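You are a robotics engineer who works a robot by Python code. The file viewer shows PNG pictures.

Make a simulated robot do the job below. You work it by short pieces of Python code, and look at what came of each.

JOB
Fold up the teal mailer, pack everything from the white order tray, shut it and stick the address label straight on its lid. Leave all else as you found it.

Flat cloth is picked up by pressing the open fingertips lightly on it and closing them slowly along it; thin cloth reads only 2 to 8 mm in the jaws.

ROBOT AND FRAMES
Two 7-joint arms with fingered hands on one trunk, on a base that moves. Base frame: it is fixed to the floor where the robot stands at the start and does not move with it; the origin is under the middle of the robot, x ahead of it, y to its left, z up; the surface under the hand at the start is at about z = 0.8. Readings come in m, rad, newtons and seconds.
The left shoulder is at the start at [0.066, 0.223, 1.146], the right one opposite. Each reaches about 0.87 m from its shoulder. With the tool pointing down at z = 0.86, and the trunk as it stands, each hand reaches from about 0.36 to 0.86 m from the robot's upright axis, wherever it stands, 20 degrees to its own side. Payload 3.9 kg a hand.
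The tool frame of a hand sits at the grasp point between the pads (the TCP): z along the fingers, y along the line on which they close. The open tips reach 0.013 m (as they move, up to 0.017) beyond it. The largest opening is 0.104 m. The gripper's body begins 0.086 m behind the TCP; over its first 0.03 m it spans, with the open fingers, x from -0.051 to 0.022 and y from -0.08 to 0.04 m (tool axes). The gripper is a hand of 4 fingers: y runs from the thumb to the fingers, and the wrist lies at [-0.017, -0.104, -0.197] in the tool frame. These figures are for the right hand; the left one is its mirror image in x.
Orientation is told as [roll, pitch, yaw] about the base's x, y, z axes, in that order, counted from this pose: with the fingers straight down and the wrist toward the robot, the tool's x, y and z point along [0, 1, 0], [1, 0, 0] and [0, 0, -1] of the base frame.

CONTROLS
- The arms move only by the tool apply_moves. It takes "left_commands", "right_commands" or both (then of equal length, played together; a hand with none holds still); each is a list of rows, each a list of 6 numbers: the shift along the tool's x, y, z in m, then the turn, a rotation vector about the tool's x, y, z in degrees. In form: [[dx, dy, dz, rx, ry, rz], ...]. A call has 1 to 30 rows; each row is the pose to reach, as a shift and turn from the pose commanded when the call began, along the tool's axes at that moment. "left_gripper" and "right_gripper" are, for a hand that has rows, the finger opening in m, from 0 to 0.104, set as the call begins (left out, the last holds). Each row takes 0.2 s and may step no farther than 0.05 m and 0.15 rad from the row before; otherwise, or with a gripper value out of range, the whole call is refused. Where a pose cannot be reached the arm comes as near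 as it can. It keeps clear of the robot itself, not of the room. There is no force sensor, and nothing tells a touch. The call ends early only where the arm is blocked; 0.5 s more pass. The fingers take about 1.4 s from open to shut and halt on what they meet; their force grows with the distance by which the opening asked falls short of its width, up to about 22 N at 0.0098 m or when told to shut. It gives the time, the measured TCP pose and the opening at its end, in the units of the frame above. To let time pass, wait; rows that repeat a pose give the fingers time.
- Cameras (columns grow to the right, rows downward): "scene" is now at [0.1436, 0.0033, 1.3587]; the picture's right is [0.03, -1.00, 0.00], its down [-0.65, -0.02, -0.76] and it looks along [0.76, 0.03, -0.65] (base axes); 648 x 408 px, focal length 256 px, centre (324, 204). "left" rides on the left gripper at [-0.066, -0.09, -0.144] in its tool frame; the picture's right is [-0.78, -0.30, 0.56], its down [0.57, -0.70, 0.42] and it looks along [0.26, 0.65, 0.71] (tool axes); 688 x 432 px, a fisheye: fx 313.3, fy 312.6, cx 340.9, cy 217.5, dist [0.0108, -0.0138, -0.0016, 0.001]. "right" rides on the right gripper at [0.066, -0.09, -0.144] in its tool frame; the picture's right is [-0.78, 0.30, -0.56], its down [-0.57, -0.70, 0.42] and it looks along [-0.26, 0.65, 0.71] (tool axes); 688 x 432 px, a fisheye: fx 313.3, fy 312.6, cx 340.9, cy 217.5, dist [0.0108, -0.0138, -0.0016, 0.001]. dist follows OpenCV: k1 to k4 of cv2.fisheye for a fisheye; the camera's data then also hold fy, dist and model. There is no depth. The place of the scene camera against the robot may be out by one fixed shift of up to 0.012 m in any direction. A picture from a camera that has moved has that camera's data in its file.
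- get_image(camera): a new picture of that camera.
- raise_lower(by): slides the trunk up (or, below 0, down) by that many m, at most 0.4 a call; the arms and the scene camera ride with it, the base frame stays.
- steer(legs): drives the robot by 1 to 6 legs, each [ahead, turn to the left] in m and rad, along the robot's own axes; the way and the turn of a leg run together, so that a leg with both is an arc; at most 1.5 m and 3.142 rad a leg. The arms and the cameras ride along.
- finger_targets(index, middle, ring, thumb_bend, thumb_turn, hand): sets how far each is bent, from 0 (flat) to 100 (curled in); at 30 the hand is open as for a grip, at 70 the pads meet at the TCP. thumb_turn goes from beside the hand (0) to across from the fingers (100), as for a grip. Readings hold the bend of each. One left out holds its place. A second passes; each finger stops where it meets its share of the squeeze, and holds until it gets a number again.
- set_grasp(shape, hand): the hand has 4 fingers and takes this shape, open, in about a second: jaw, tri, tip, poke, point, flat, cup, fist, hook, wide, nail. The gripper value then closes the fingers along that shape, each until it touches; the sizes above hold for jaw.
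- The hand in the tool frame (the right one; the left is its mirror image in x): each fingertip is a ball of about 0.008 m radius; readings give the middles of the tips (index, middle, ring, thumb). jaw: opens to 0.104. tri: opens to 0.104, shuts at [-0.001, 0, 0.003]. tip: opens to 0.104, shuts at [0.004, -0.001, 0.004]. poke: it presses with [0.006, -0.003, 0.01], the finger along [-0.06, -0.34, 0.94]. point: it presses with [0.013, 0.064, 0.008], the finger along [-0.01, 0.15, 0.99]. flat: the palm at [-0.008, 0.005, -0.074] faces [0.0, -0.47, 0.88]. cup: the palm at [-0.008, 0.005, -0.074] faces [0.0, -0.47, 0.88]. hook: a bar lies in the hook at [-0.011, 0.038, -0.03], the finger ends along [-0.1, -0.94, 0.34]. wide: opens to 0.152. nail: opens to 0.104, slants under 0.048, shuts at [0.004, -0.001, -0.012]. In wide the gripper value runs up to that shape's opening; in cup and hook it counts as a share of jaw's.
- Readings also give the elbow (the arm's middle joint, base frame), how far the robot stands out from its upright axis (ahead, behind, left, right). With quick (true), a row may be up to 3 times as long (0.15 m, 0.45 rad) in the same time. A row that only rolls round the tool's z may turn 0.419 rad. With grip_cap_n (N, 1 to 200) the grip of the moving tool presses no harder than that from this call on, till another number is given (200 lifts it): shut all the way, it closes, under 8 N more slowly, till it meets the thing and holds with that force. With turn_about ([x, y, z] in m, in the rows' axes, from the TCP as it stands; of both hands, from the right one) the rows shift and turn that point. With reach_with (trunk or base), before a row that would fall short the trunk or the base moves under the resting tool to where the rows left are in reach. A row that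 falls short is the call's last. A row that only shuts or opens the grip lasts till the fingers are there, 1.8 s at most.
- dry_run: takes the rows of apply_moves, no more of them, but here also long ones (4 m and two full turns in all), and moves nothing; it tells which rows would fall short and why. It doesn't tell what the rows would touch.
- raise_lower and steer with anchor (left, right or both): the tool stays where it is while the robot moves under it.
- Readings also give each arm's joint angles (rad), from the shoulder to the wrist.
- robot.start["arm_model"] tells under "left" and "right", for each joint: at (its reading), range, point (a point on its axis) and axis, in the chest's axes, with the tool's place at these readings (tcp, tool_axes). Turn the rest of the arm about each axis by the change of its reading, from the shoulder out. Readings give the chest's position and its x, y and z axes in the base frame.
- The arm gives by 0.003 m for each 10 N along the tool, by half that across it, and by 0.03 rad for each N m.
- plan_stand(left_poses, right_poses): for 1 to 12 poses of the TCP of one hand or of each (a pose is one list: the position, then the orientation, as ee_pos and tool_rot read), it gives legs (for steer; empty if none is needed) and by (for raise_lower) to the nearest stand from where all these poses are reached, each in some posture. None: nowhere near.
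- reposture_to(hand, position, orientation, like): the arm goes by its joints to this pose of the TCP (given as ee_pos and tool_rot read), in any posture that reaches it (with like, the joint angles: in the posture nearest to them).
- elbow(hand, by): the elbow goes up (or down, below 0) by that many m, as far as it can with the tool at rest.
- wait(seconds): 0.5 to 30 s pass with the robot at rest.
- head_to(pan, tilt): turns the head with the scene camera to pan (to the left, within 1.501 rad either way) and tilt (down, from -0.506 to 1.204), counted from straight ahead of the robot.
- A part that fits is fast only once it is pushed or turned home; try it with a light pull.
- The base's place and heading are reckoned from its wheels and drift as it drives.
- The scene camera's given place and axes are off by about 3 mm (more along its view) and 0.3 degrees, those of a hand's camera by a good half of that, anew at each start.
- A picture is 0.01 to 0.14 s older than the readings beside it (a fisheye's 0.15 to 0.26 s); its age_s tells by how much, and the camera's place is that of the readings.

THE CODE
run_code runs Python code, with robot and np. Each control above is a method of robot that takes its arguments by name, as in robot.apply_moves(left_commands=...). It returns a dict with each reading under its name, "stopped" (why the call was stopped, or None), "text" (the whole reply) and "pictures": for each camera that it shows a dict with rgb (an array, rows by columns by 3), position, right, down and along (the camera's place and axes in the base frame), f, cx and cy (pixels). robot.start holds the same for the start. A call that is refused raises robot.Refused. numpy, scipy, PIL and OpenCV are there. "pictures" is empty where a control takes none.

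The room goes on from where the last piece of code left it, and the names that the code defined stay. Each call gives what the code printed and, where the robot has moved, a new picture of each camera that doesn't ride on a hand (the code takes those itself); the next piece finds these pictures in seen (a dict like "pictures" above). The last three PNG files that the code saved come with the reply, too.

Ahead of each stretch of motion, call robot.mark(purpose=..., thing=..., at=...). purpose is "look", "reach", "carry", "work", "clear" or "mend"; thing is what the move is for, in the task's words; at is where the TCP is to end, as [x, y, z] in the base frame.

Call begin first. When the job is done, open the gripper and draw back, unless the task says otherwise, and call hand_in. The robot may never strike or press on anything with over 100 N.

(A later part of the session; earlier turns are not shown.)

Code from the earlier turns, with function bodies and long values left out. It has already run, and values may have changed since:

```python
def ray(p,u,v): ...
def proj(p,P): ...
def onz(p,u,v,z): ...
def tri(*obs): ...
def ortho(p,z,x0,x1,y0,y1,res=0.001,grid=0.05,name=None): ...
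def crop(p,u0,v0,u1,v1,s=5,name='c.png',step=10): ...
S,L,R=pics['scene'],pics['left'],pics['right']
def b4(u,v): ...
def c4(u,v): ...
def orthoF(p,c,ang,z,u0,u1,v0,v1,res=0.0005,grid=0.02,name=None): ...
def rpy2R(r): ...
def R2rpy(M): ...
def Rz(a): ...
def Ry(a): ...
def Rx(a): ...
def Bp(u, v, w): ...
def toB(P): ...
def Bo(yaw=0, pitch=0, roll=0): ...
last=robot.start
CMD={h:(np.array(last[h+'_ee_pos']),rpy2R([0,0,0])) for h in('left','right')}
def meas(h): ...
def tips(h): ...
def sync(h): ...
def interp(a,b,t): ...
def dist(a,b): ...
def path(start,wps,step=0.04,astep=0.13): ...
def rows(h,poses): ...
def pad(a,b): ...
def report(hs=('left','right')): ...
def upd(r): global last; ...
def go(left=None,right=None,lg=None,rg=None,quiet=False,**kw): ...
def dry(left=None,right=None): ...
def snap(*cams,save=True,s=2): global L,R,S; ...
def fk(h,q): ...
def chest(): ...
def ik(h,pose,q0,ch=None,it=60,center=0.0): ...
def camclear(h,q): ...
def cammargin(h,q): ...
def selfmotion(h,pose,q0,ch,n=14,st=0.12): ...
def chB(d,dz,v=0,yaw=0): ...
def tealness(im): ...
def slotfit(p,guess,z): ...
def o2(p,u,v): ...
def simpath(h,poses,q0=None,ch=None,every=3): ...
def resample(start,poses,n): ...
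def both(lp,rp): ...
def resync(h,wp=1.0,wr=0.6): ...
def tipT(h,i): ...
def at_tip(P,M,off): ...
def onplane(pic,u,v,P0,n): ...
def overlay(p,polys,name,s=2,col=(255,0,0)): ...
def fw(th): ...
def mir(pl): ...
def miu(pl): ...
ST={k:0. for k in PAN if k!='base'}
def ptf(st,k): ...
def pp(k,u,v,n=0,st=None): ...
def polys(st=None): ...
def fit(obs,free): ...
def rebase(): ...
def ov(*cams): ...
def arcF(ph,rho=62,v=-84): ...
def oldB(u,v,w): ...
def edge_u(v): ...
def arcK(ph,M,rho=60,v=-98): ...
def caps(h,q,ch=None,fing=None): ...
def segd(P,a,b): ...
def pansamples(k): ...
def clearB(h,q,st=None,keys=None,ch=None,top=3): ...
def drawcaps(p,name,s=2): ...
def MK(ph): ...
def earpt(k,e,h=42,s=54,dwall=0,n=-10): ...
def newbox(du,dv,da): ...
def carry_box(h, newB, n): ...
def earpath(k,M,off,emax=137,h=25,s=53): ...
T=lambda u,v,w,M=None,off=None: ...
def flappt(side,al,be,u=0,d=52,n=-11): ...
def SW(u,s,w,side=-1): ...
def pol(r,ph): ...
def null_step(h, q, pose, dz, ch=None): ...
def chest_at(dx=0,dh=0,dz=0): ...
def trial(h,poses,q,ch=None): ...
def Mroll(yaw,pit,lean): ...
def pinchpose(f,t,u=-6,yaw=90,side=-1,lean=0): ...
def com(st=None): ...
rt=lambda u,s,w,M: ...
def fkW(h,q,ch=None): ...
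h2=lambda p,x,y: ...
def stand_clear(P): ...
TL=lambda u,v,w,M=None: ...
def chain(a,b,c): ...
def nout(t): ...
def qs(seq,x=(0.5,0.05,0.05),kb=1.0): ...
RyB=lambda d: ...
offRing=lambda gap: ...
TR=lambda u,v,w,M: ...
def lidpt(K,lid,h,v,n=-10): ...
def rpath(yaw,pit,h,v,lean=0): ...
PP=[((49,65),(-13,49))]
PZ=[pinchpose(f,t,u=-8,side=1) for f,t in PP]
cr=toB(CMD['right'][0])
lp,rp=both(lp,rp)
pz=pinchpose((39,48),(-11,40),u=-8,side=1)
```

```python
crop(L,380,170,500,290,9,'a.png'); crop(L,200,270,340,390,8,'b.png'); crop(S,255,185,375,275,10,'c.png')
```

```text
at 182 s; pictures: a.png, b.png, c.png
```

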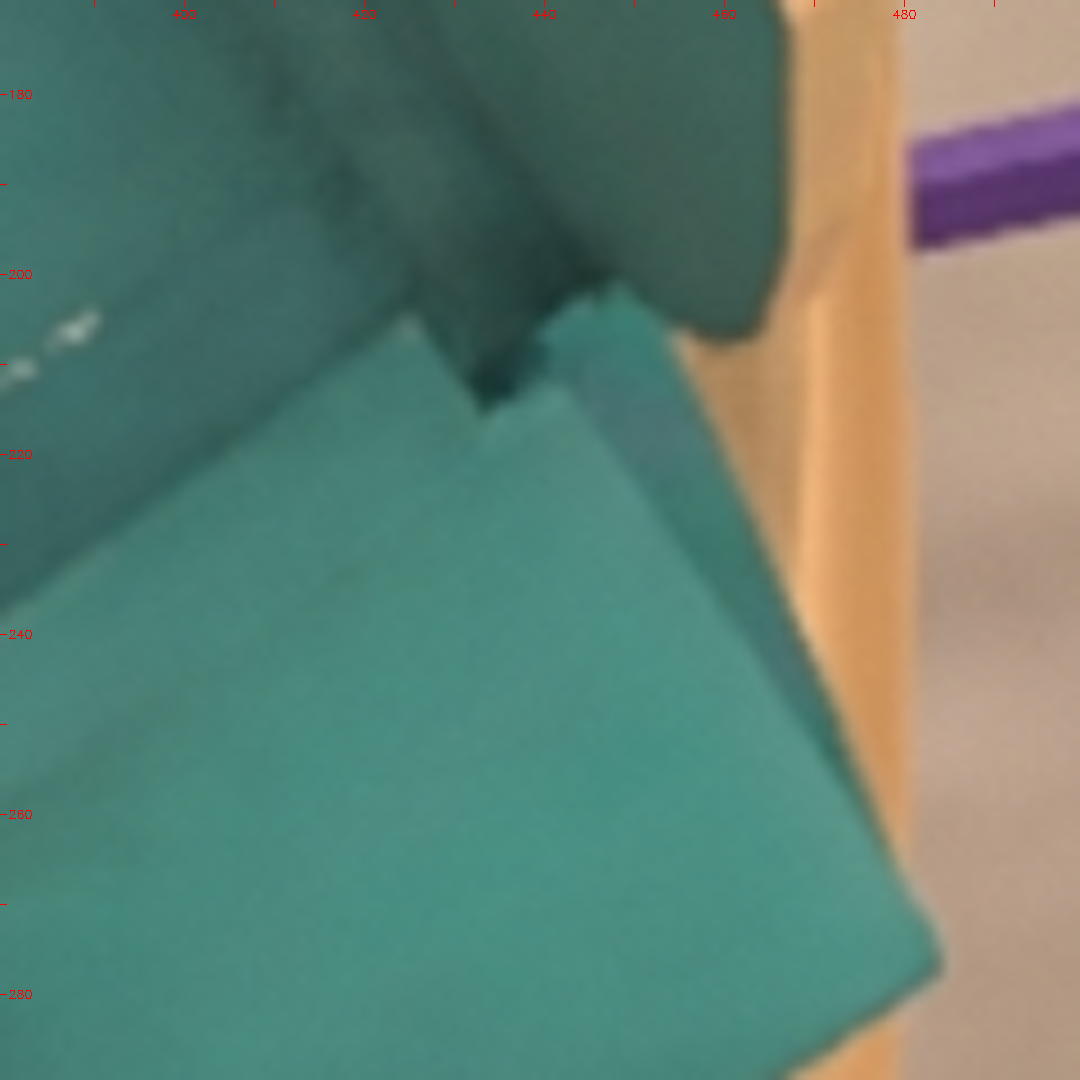

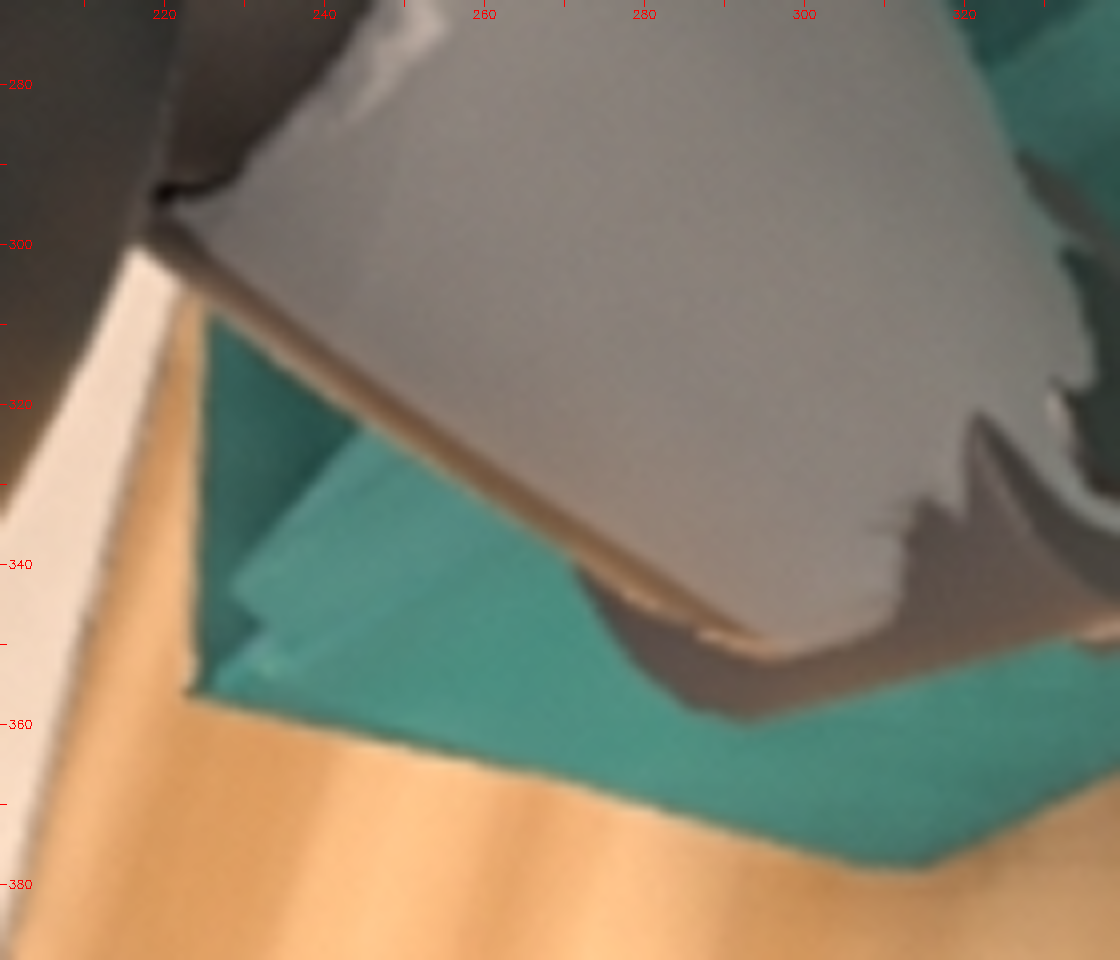

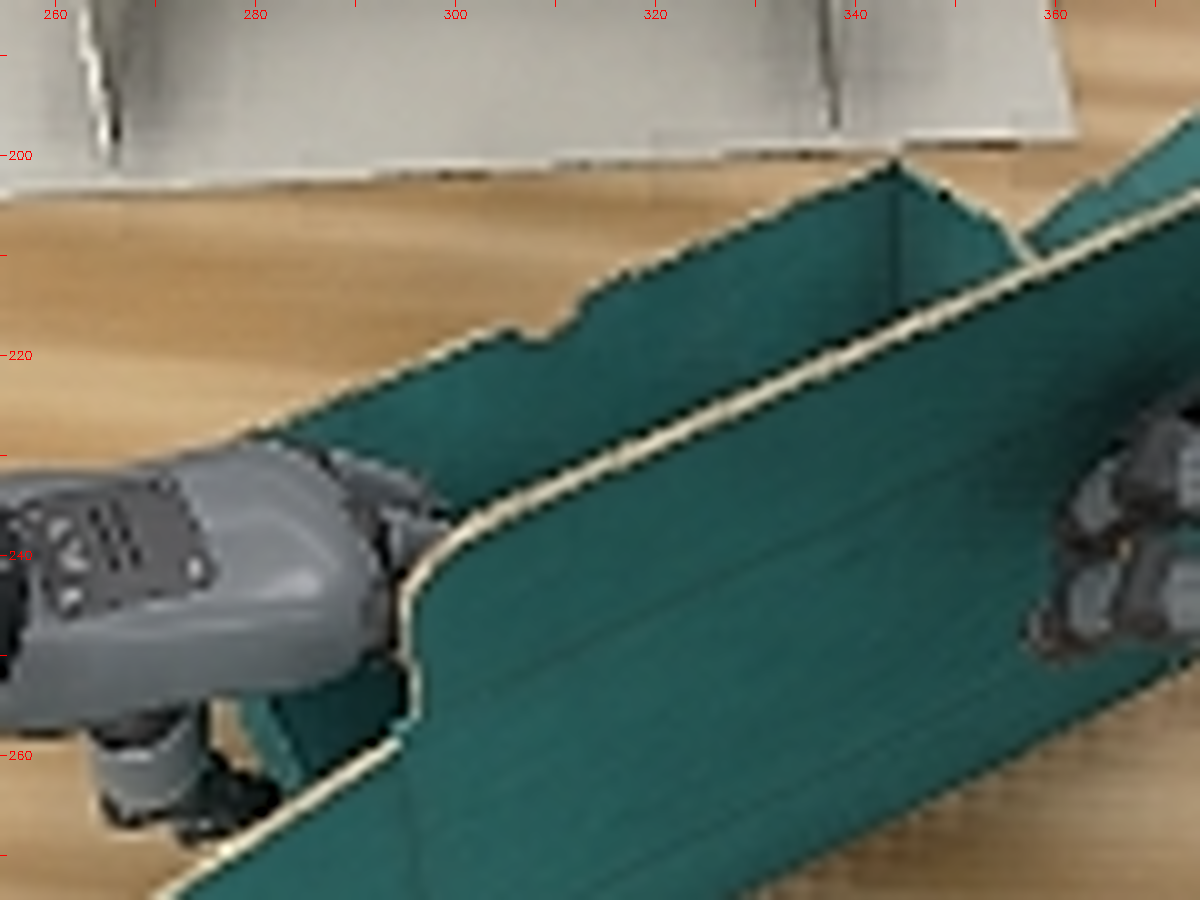

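```python
d2=lambda x,y:(2*x,2*y)
obs=[(L,d2(484.5,277.5),'AL',(-74,124.5)),(L,d2(441.5,211.5),'AL',(-74,201)),(L,d2(425,204),'BL',(-69.5,208)),(L,d2(228,342.5),'BL',(69.5,208)),(L,d2(312,378.5),'AL',(74,124.5)),(L,d2(223,356),'F',(148,121)),(L,d2(448.5,200.5),'K',(-148.5,121)),(L,d2(390.5,204.5),'CL',(-50,281)),
(S,d2(344,200.5),'F',(148,-121)),(S,d2(312.5,214),'F',(148,-11)),(S,d2(305.5,217),'F',(148,11)),(S,(593,582),'base',(-74,124.5)),(S,(535,558),'DL',(-261,179)),(L,(636,131),'CR',(-66.5,-280)),(S,(768,378),'CR',(66.5,-280)),(L,(686,168),'K',(-148.5,-121))]
ST.update(BL=30,CL=95)
fit(obs,['du','dv','da','K','F','AL','BL','CL','AR'])
ov('left')
```

```text
{'du': 0.9, 'dv': 1.1, 'da': 1.0, 'K': 85.0, 'F': 78.9, 'AL': 88.9, 'BL': 50.5, 'CL': 74.1, 'AR': 27.6} res [1.3 0.1 0.9 0.3 1.1 1.4 1.  0.7 1.7 1.3 1.5 2.3 1.4 2.3 3.1 5.6]
at 182 s; pictures: left.png
```

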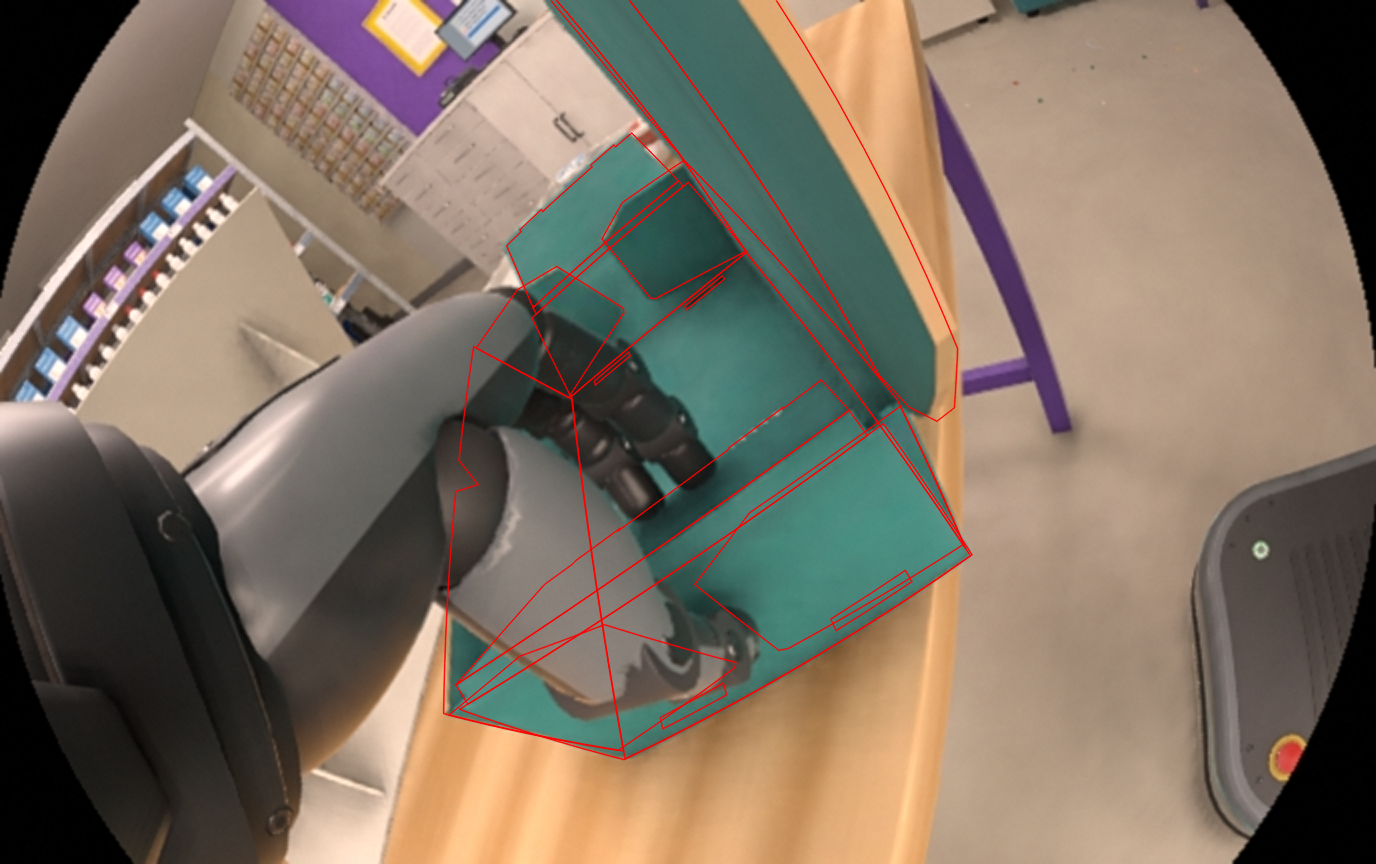

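```python
L0=L
r=upd(robot.wait(seconds=3)); report(['left'])
snap('left',save=False); crop(L,200,270,340,390,8,'b.png')
```

```text
left tcpB [ -8.1 109.2  55.5] errB [-0.1 -1.8  8.5] aerr [-0.3 -1.1 -0.3] gap 0.0448 jaw bend [52.0, 51.0, 55.0, 55.0, 100.0]
   tipsB [[-18.3, 77.9, 57.1], [2.7, 76.0, 58.2], [23.7, 82.0, 60.2], [-9.2, 133.8, 49.0]] q [1.499, 1.025, -2.157, 2.047, 2.601, 0.23, -1.147]
at 185 s; pictures: scene, b.png
```

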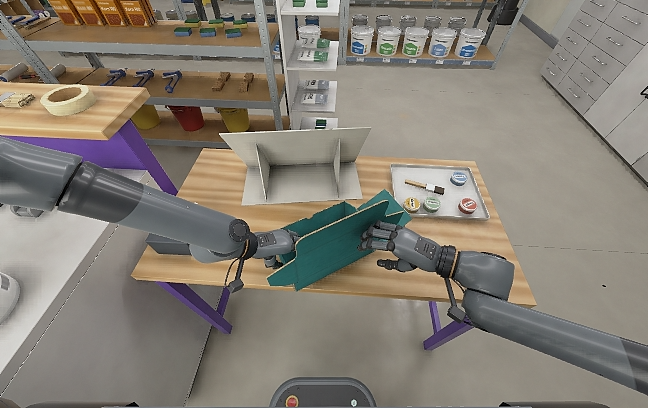

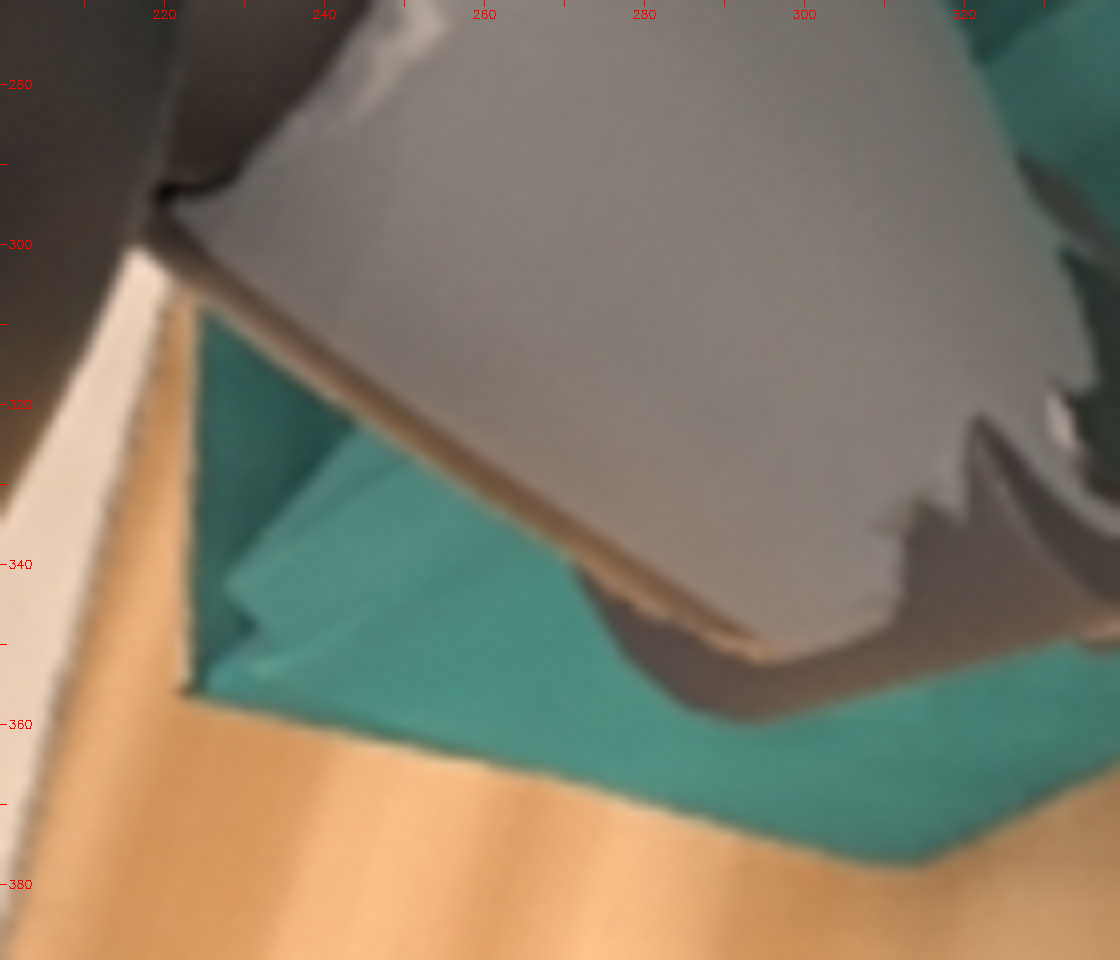

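```python
rebase(); ST.update(F=78)
def idxpose(u,s,w,pit,lean,gap,yaw=-90):
    M=Mroll(yaw,pit,lean); off=np.array([-0.0098,gap/2+0.0055,0.0055])
    return at_tip(SW(u,s,w,1),M,off)
def tipsat(ps,gap):
    y=gap/2+0.0055
    return [toB(ps[0]+ps[1]@np.array(o)).round().tolist() for o in ([-0.0098,y,0.0055],[0.011,y,0.006],[0.0326,y,0.002],[0,-y,0.004])]
print(last['left_fingertips'],last['left_finger_gap'])
g=0.056
W=[idxpose(-17,48,76,-18,0,g),idxpose(-15,47,90,-24,0,g),idxpose(25,47,90,-24,0,g),idxpose(55,47,91,-24,3,g),idxpose(55,48,80,-21,8,g),idxpose(55,48,69,-16,10,g),idxpose(44,48,69,-16,6,g)]
for w_ in W: print(tipsat(w_,g))
pl=path(CMD['left'],W,step=0.015); simpath('left',pl,every=2); dry(left=pl)
```

```text
{'c': array([ 0.59334308, -0.1371531 ]), 'a': 43.04828657160326, 'z': 0.8035}
[[-0.0101, 0.0312, 0.0038], [0.0109, 0.0331, 0.0033], [0.0319, 0.0274, 0.0004], [-0.0013, -0.0253, 0.0021]] 0.0448
[[-17.0, 77.0, 76.0], [4.0, 76.0, 76.0], [25.0, 78.0, 79.0], [-7.0, 141.0, 57.0]]
[[-15.0, 78.0, 90.0], [6.0, 77.0, 90.0], [27.0, 79.0, 93.0], [-5.0, 139.0, 64.0]]
[[25.0, 78.0, 90.0], [46.0, 77.0, 90.0], [67.0, 79.0, 93.0], [35.0, 139.0, 64.0]]
[[55.0, 78.0, 91.0], [76.0, 77.0, 89.0], [98.0, 79.0, 92.0], [63.0, 139.0, 65.0]]
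[[55.0, 76.0, 80.0], [76.0, 76.0, 77.0], [97.0, 78.0, 77.0], [62.0, 140.0, 56.0]]
[[55.0, 76.0, 69.0], [75.0, 76.0, 65.0], [97.0, 77.0, 65.0], [62.0, 141.0, 51.0]]
[[44.0, 77.0, 69.0], [65.0, 76.0, 66.0], [87.0, 77.0, 68.0], [52.0, 141.0, 51.0]]
l 0 [ 1.39  1.11 -2.06  2.07  2.5   0.21 -1.13] err 0.0000 elbowB [ 22. 460. 512.] lim 0.36 cam 58
l 2 [ 0.93  1.3  -1.63  2.14  2.07  0.12 -0.96] err 0.0001 elbowB [-17. 541. 460.] lim 0.37 cam 49
l 4 [ 0.73  1.29 -1.39  2.08  1.91 -0.01 -0.86] err 0.0001 elbowB [-32. 555. 435.] lim 0.43 cam 44
l 6 [ 0.52  1.21 -1.06  1.97  1.96 -0.23 -0.95] err 0.0001 elbowB [-51. 564. 398.] lim 0.54 cam 49
l 8 [ 0.54  1.15 -1.03  1.84  2.04 -0.39 -0.93] err 0.0000 elbowB [-44. 548. 387.] lim 0.67 cam 47
l 10 [ 0.69  1.19 -1.25  1.91  1.8  -0.28 -0.66] err 0.0000 elbowB [-28. 539. 411.] lim 0.60 cam 33
every row is in reach
left fingertips at the last pose, as now bent (base frame): [[0.571, -0.049, 0.873], [0.587, -0.036, 0.872], [0.599, -0.018, 0.872], [0.539, -0.005, 0.859]]
at 185 s; pictures: scene
```

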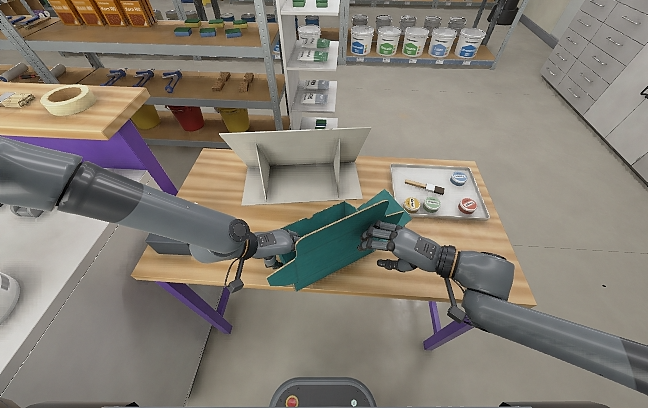

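```python
pl=path(CMD['left'],W[:4],step=0.018)
robot.mark(purpose='mend',thing='left side flap and front wall of the mailer',at=W[3][0].round(3).tolist())
go(left=pl,lg=g)
ST.update(BL=40,CL=52)
snap('scene','left'); ov('scene','left')
```

```text
left tcpB [ 64.5 110.7  82.7] errB [0.2 0.4 0.8] aerr [-0.3 -0.  -0.2] gap 0.056 jaw bend [49.0, 48.0, 49.0, 48.0, 100.0]
   tipsB [[55.3, 76.0, 94.7], [76.2, 76.1, 92.4], [97.6, 78.4, 94.9], [63.7, 143.0, 64.6]] q [0.466, 1.178, -0.963, 1.92, 2.0, -0.328, -0.984]
at 187 s; pictures: scene, scene.png, left.png
```

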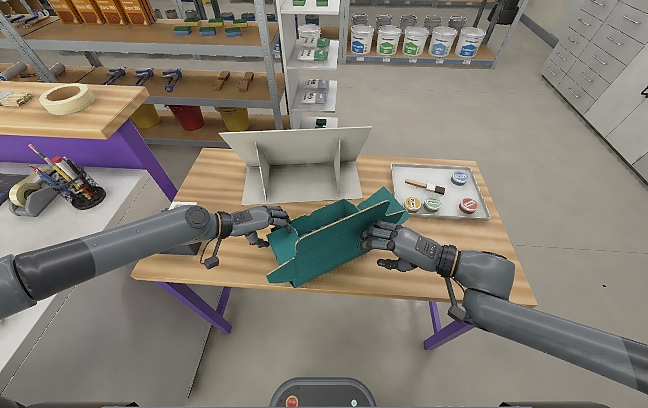

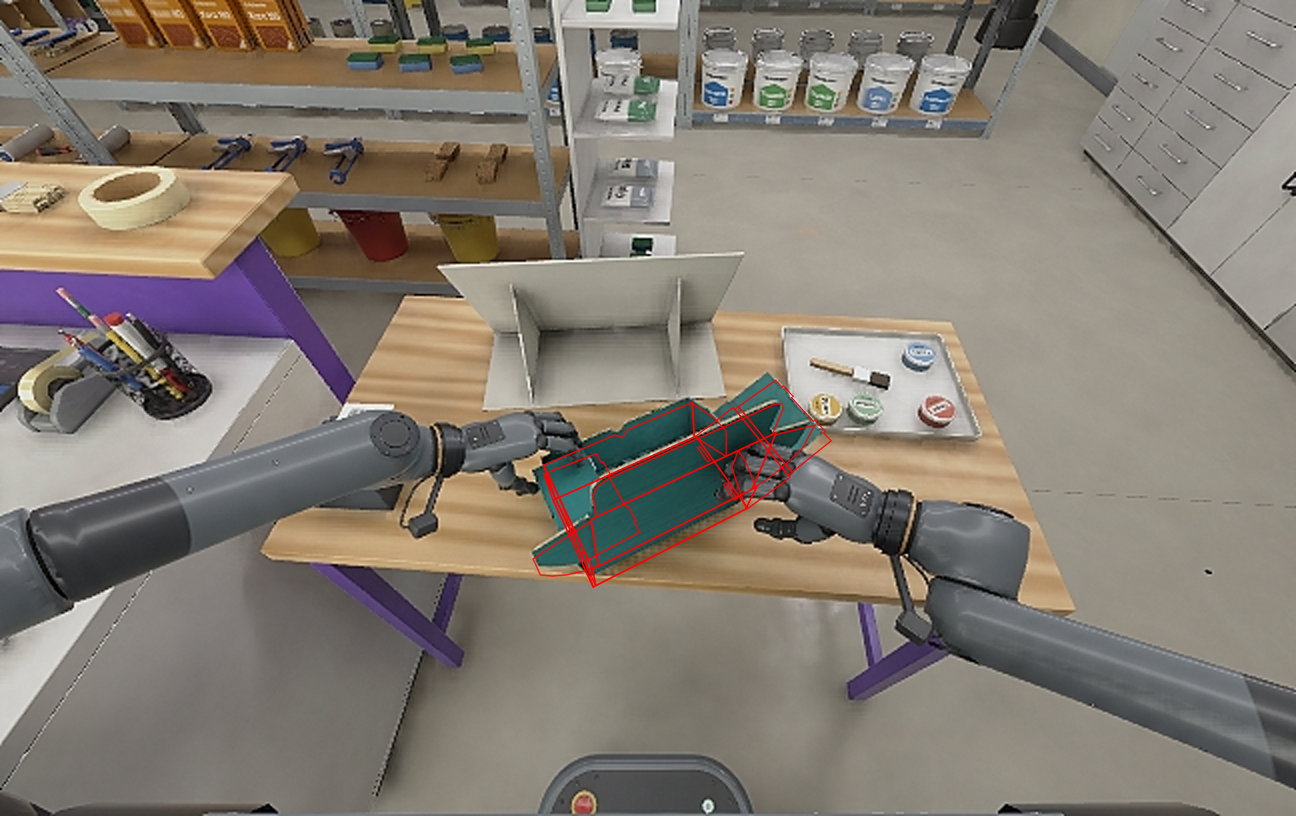

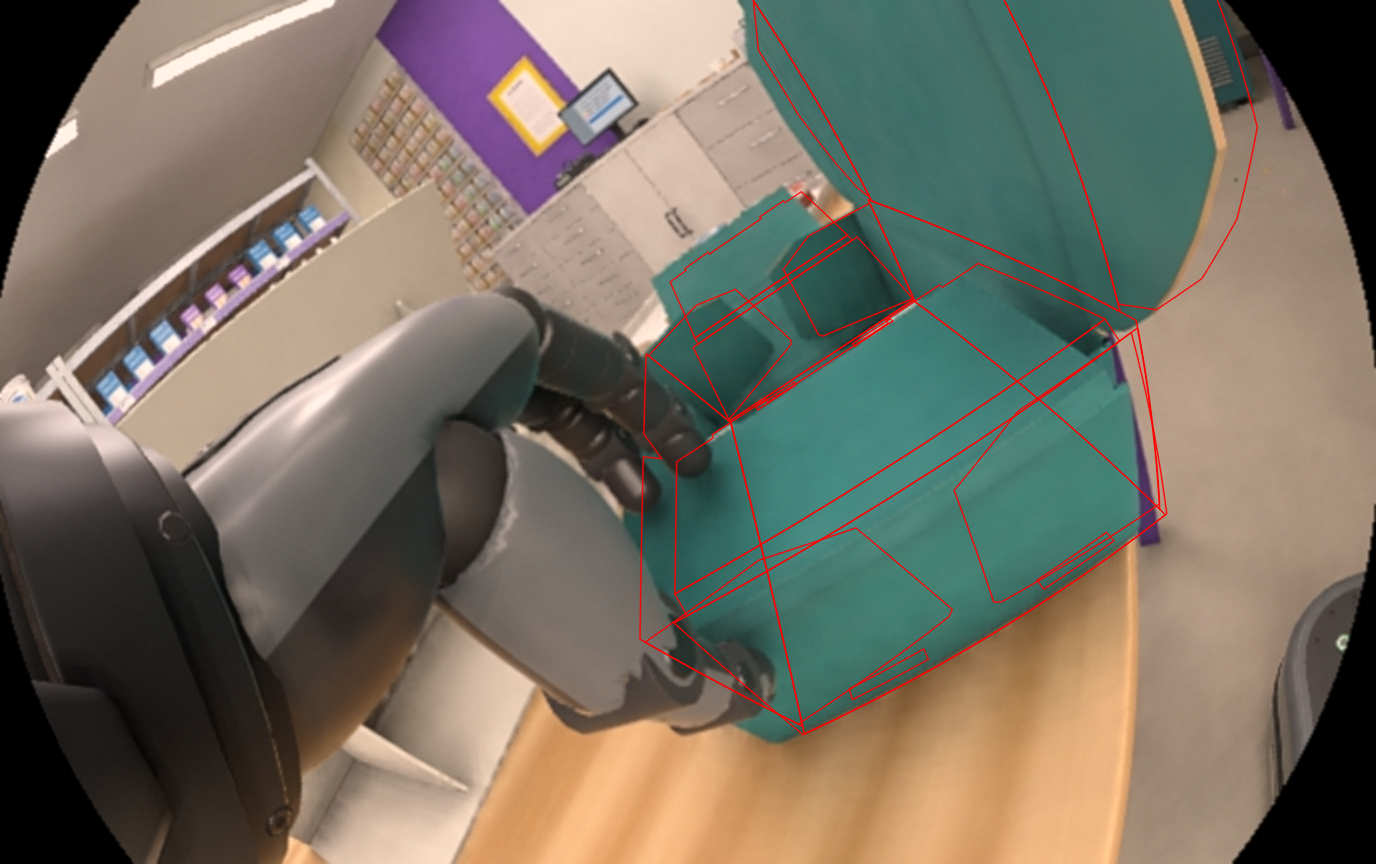

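```python
crop(L,290,190,420,380,6,'a.png'); crop(L,450,120,600,290,6,'b.png')
obs=[(L,(779,745),'AL',(74,124.5)),(L,(1140,502),'AL',(-74,124.5)),(L,(1127,385),'AL',(-74,201)),(L,(962,277),'CL',(-66.5,280)),(L,(1109,332),'K',(-148.5,121)),(L,(853,212),'K',(-148.5,-121)),(L,(1221,148),'DL',(-210,179)),(L,(783,186),'CR',(-66.5,-280)),(L,(652,277),'CR',(66.5,-280)),(L,(771,353),'FR',(78,-189.5)),
(S,(686,398),'F',(148,-121)),(S,(589,574),'base',(-74,124.5)),(S,(532,553),'DL',(-261,179)),(S,(768,373),'CR',(66.5,-280)),(S,(534,471),'AL',(74,201))]
fit(obs,['du','dv','da','dw','pit','K','F','AL','CL','AR'])
ov('left'); print(toB(tips('left')).round())
```

```text
{'du': 10.7, 'dv': -3.0, 'da': -0.0, 'dw': -2.3, 'pit': 1.3, 'K': 82.7, 'F': 74.5, 'AL': 77.2, 'CL': 57.5, 'AR': 33.8} res [ 0.7 12.7  0.9  0.5  1.9  2.3  0.5  1.1  2.3  3.1  1.   2.5  0.8  0.9
  0.8]
[[ 55.  76.  95.]
 [ 76.  76.  92.]
 [ 98.  78.  95.]
 [ 64. 143.  65.]]
at 187 s; pictures: a.png, b.png, left.png
```

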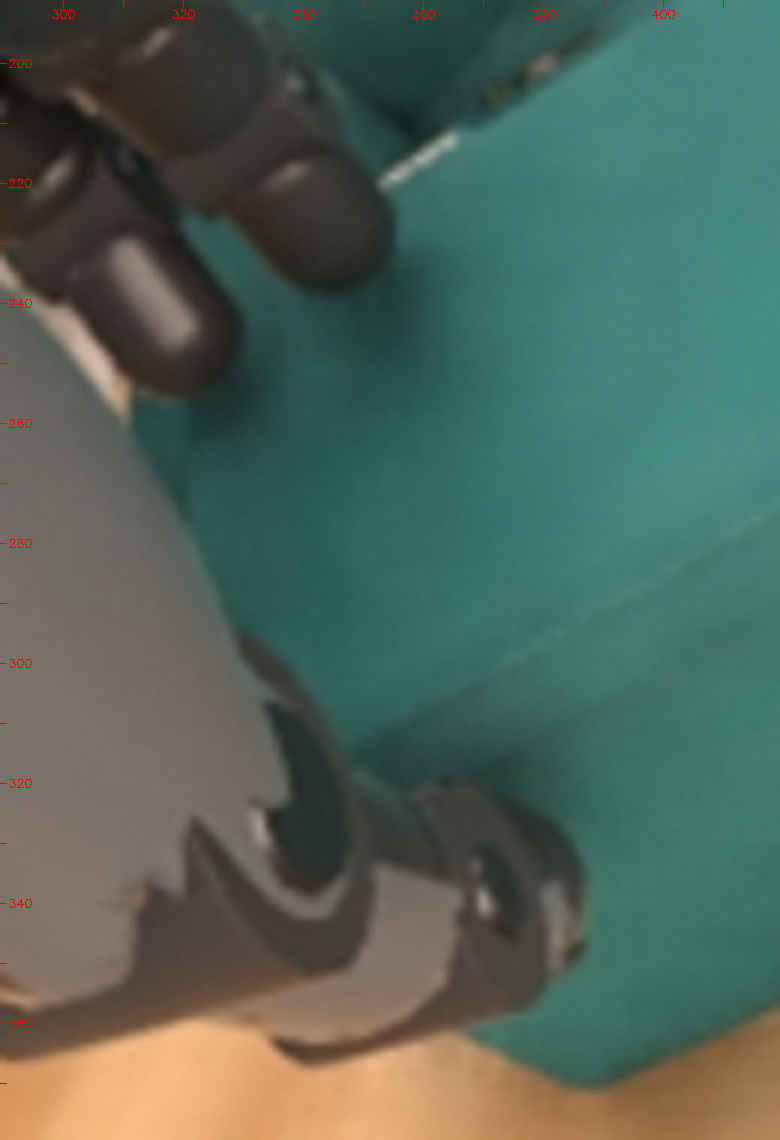

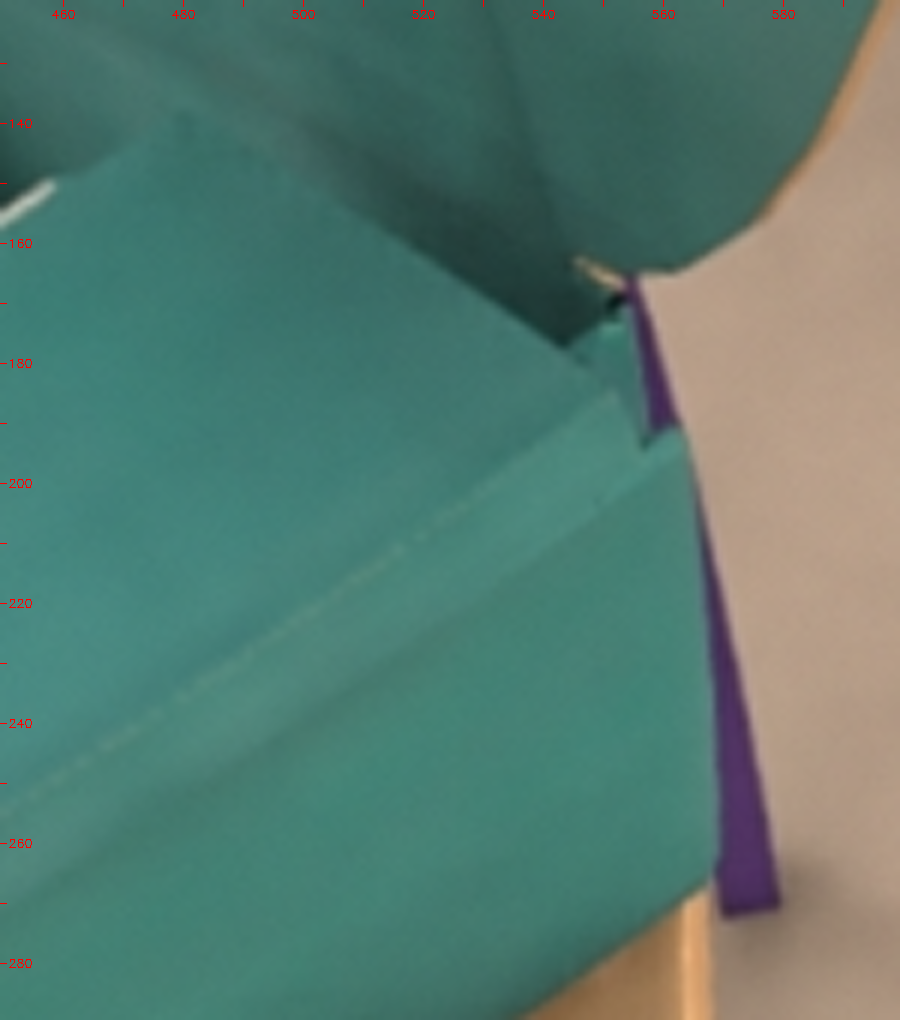

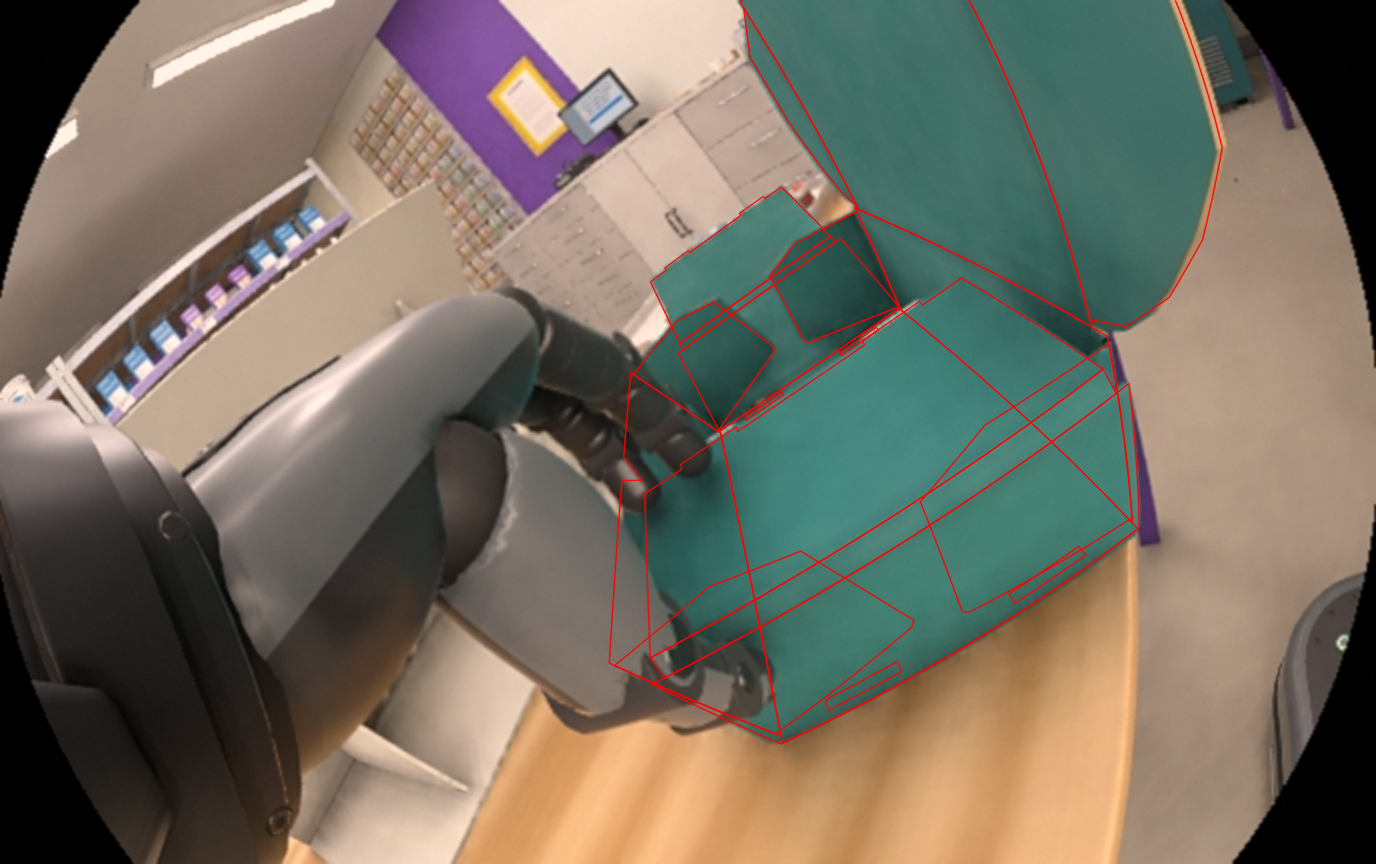

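```python
ST.update(dw=0,pit=0)
obs[1]=(L,(1136,533),'AL',(-74,124.5))
fit(obs,['du','dv','da','K','F','AL','CL','AR'])
rebase()
for px in [(311.5,252),(311.3,258)]: print('F edge',toB(onz(L,*px,0.8035+0.073)).round(1))
print('C edge',toB(onz(L,321,268,0.8035+0.080)).round(1))
print(toB(tips('left')).round(1), toB(tips('right')).round())
print(pp('F',148,77).round(1))
```

```text
{'du': 12.5, 'dv': -1.7, 'da': -0.1, 'K': 83.6, 'F': 77.1, 'AL': 77.7, 'CL': 57.5, 'AR': 33.0} res [3.9 0.7 1.2 0.2 3.2 2.  1.2 0.6 1.6 2.5 1.3 2.  0.9 1.2 1.3]
{'c': array([ 0.60360884, -0.12989385]), 'a': 42.95124358821883, 'z': 0.8035}
F edge [85.9 42.4 73. ]
F edge [85.7 51.  73. ]
C edge [70.1 84.1 80. ]
[[ 42.8  77.8  94.7]
 [ 63.7  77.9  92.4]
 [ 85.   80.3  94.9]
 [ 51.  144.8  64.6]] [[-127.  -32.  179.]
 [-116.  -50.  179.]
 [-106.  -69.  182.]
 [-164.  -70.  136.]]
[90.  77.  72.7]
at 187 s; pictures: none, as the robot has not moved
```

```python
def tipsat(ps,gap):
    y=gap/2+0.008
    return [toB(ps[0]+ps[1]@np.array(o)).round().tolist() for o in ([-0.0098,y,0.004],[0.011,y,0.004],[0.0326,y-0.001,0.0005],[0,-y,0.002])]
pa=pinchpose((50,91),(-9,62),u=67,side=1,lean=4); pb=pinchpose((50,80),(-9,56),u=67.5,side=1,lean=8); pc=pinchpose((50,68),(-9,50),u=67.5,side=1,lean=10)
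for p_ in (pa,pb,pc): print(tipsat(p_[0],0.047),round(p_[1],3))
robot.mark(purpose='work',thing='left side flap and front wall of the mailer',at=pc[0][0].round(3).tolist())
go(left=path(CMD['left'],[pa[0],pb[0],pc[0]],step=0.008),lg=0.047)
ST.update(AL=90,BL=48,CL=66)
snap('scene','left'); ov('left'); crop(S,255,185,375,275,10,'c.png')
```

```text
[[58.0, 75.0, 90.0], [79.0, 75.0, 89.0], [101.0, 78.0, 90.0], [66.0, 133.0, 64.0]] 0.05
[[59.0, 74.0, 80.0], [80.0, 74.0, 77.0], [102.0, 77.0, 77.0], [66.0, 134.0, 57.0]] 0.048
[[59.0, 74.0, 69.0], [80.0, 74.0, 65.0], [102.0, 76.0, 64.0], [66.0, 134.0, 51.0]] 0.046
left tcpB [ 72.7 104.4  70.8] errB [ 4.7 -0.5  9. ] aerr [ 0.1 -2.   0.5] gap 0.0493 jaw bend [52.0, 49.0, 51.0, 52.0, 100.0]
   tipsB [[63.6, 74.1, 78.7], [85.4, 70.3, 75.8], [106.9, 72.1, 77.1], [71.1, 135.2, 57.9]] q [0.592, 1.1, -1.026, 1.772, 1.955, -0.463, -0.833]
at 189 s; pictures: scene, scene.png, left.png, c.png
```

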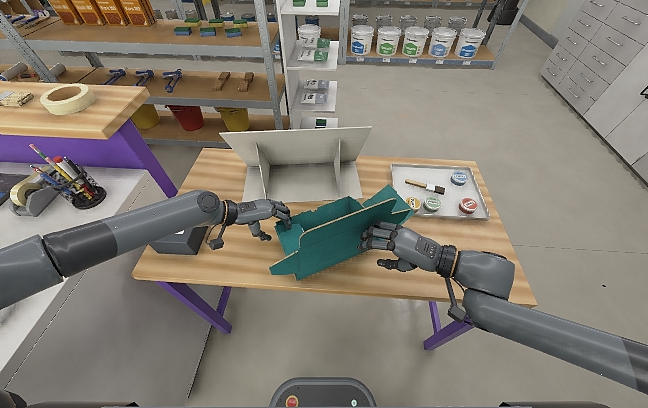

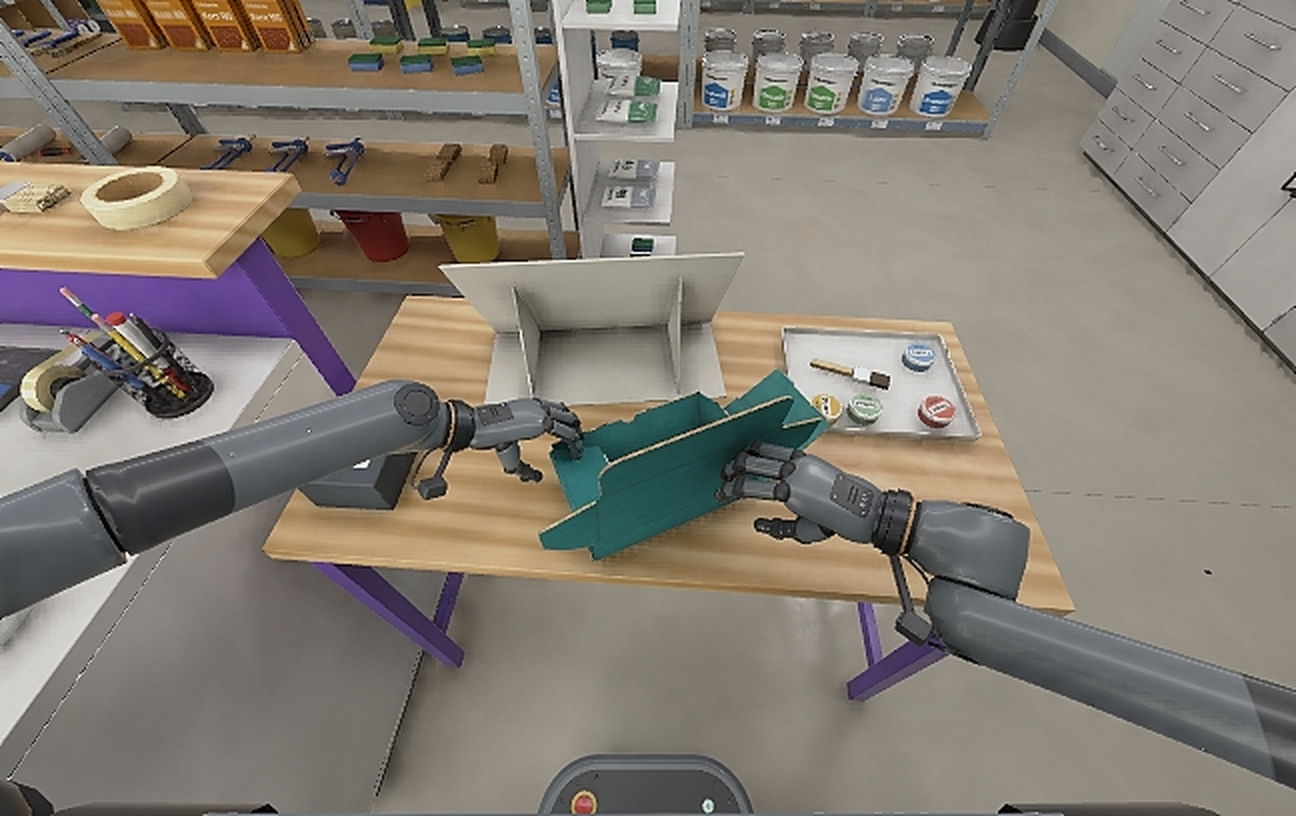

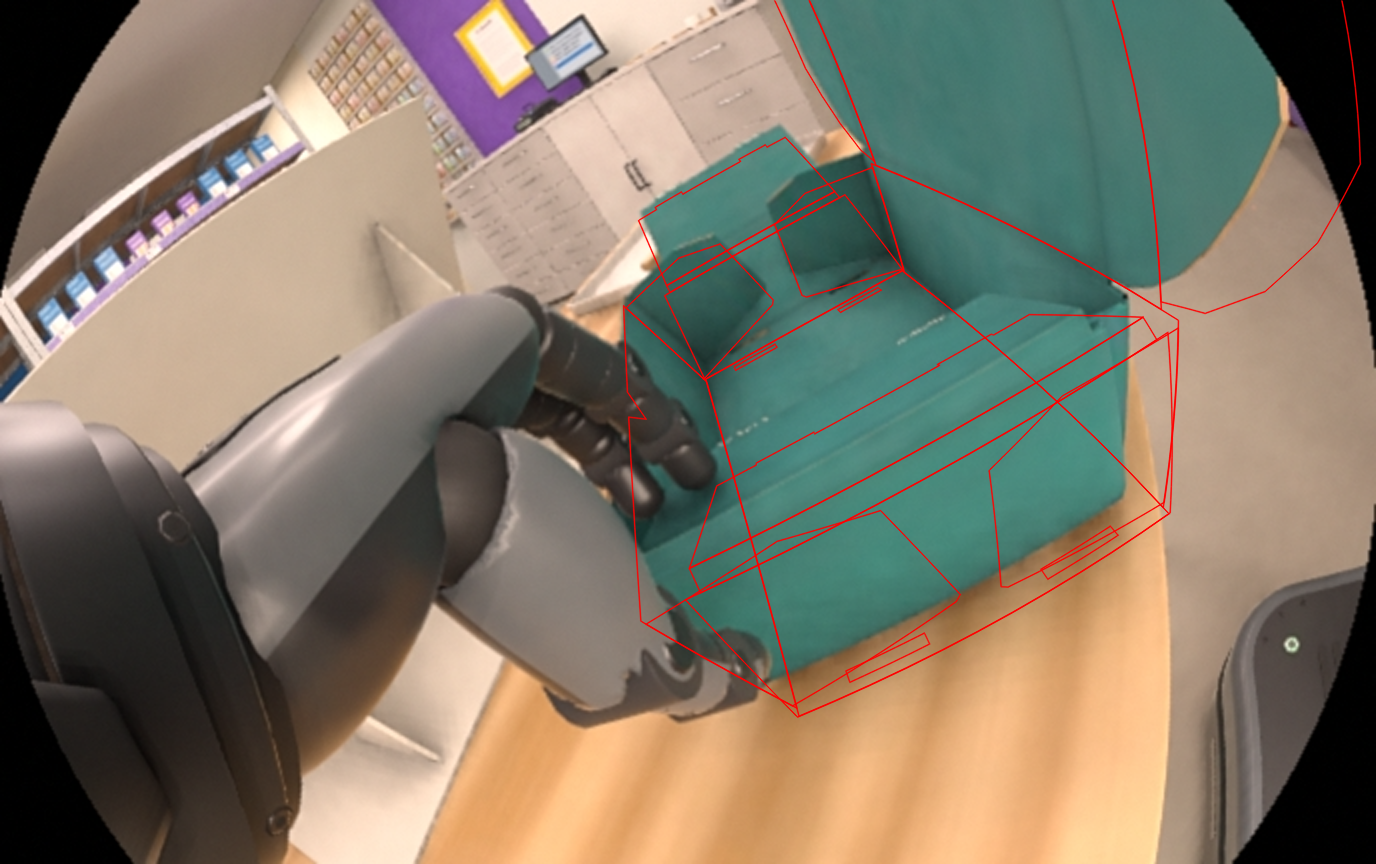

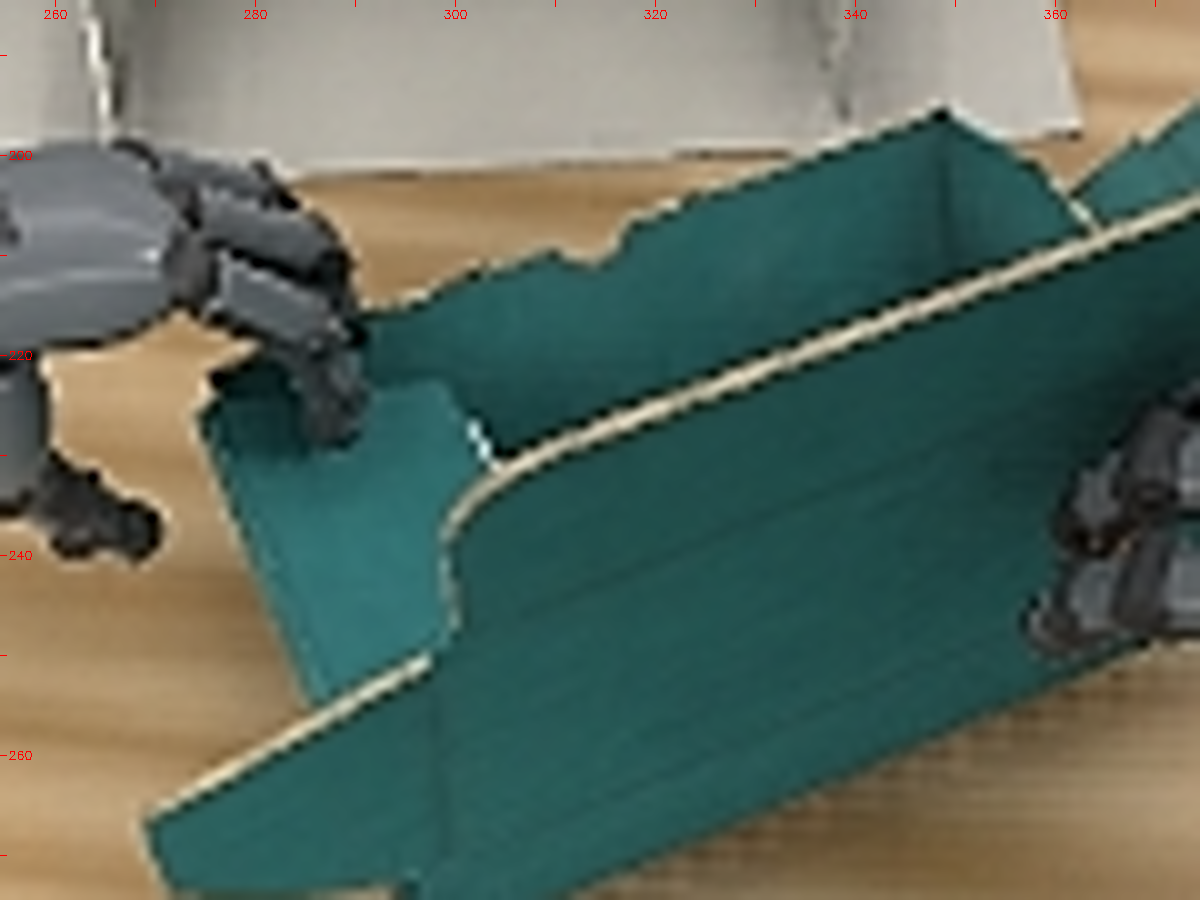

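```python
ST.update(du=12,dv=-15,AL=85,BL=48,CL=60)
obs=[(L,(1124,497),'AL',(-74,124.5)),(L,(1113,323),'AL',(-74,201)),(L,(986,295),'CL',(-66.5,280)),(L,(1126,294),'K',(-148.5,121)),(L,(862,153),'K',(-148.5,-121)),(L,(1283,118),'DL',(-210,179)),(L,(781,125),'CR',(-66.5,-280)),(L,(626,298),'F',(148,-121)),(L,(768,418),'CL',(26,281)),(L,(897,344),'CL',(-26,281)),(L,(946,317),'CL',(-50,281)),(L,(850,283),'base',(-38,-117.5)),(L,(642,553),'BL',(69.5,208)),
(S,d2(349,195.5),'F',(148,-121)),(S,(594,560),'base',(-74,124.5)),(S,(538,534),'DL',(-261,179)),(S,(780,368),'CR',(66.5,-280)),(S,d2(275,222.5),'F',(148,121)),(S,d2(310,209.5),'F',(148,11)),(S,d2(317.5,207),'F',(148,-11)),(S,d2(299,222.5),'CL',(66.5,280))]
fit(obs,['du','dv','da','pit','K','F','AL','CL','AR'])
rebase(); ov('left','scene'); report(); print(pp('F',148,77).round(1))
```

```text
{'du': 3.9, 'dv': -18.0, 'da': -2.7, 'pit': 3.7, 'K': 78.2, 'F': 77.9, 'AL': 86.8, 'CL': 65.2, 'AR': 34.6} res [2.3 5.  1.  2.  1.3 7.3 1.2 1.8 3.9 1.6 0.7 1.9 2.3 1.1 2.3 2.  0.  2.
 1.7 0.9 2.1]
{'c': array([ 0.61868632, -0.14041369]), 'a': 40.26246920740313, 'z': 0.8035}
left tcpB [ 63.1 125.5  70.8] errB [ 4.8 -0.2  9. ] aerr [ 0.1 -2.   0.5] gap 0.0493 jaw bend [52.0, 49.0, 51.0, 52.0, 100.0]
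   tipsB [[55.3, 94.7, 78.7], [77.3, 92.0, 75.8], [98.7, 94.8, 77.1], [60.0, 156.2, 57.9]] q [0.592, 1.1, -1.026, 1.772, 1.955, -0.463, -0.833]
right tcpB [-146.5  -44.3  160.8] errB [-0.6  0.9  0.6] aerr [ 0.2 -0.2 -0.1] gap 0.0502 wide bend [51.0, 51.0, 51.0, 50.0, 100.0]
   tipsB [[-130.8, -19.5, 180.1], [-118.7, -36.8, 179.8], [-107.5, -54.6, 183.2], [-165.0, -59.0, 136.5]] q [-0.04, 1.335, -0.859, 2.169, 0.281, 0.37, 0.429]
[93.6 77.  67. ]
at 189 s; pictures: left.png, scene.png
```

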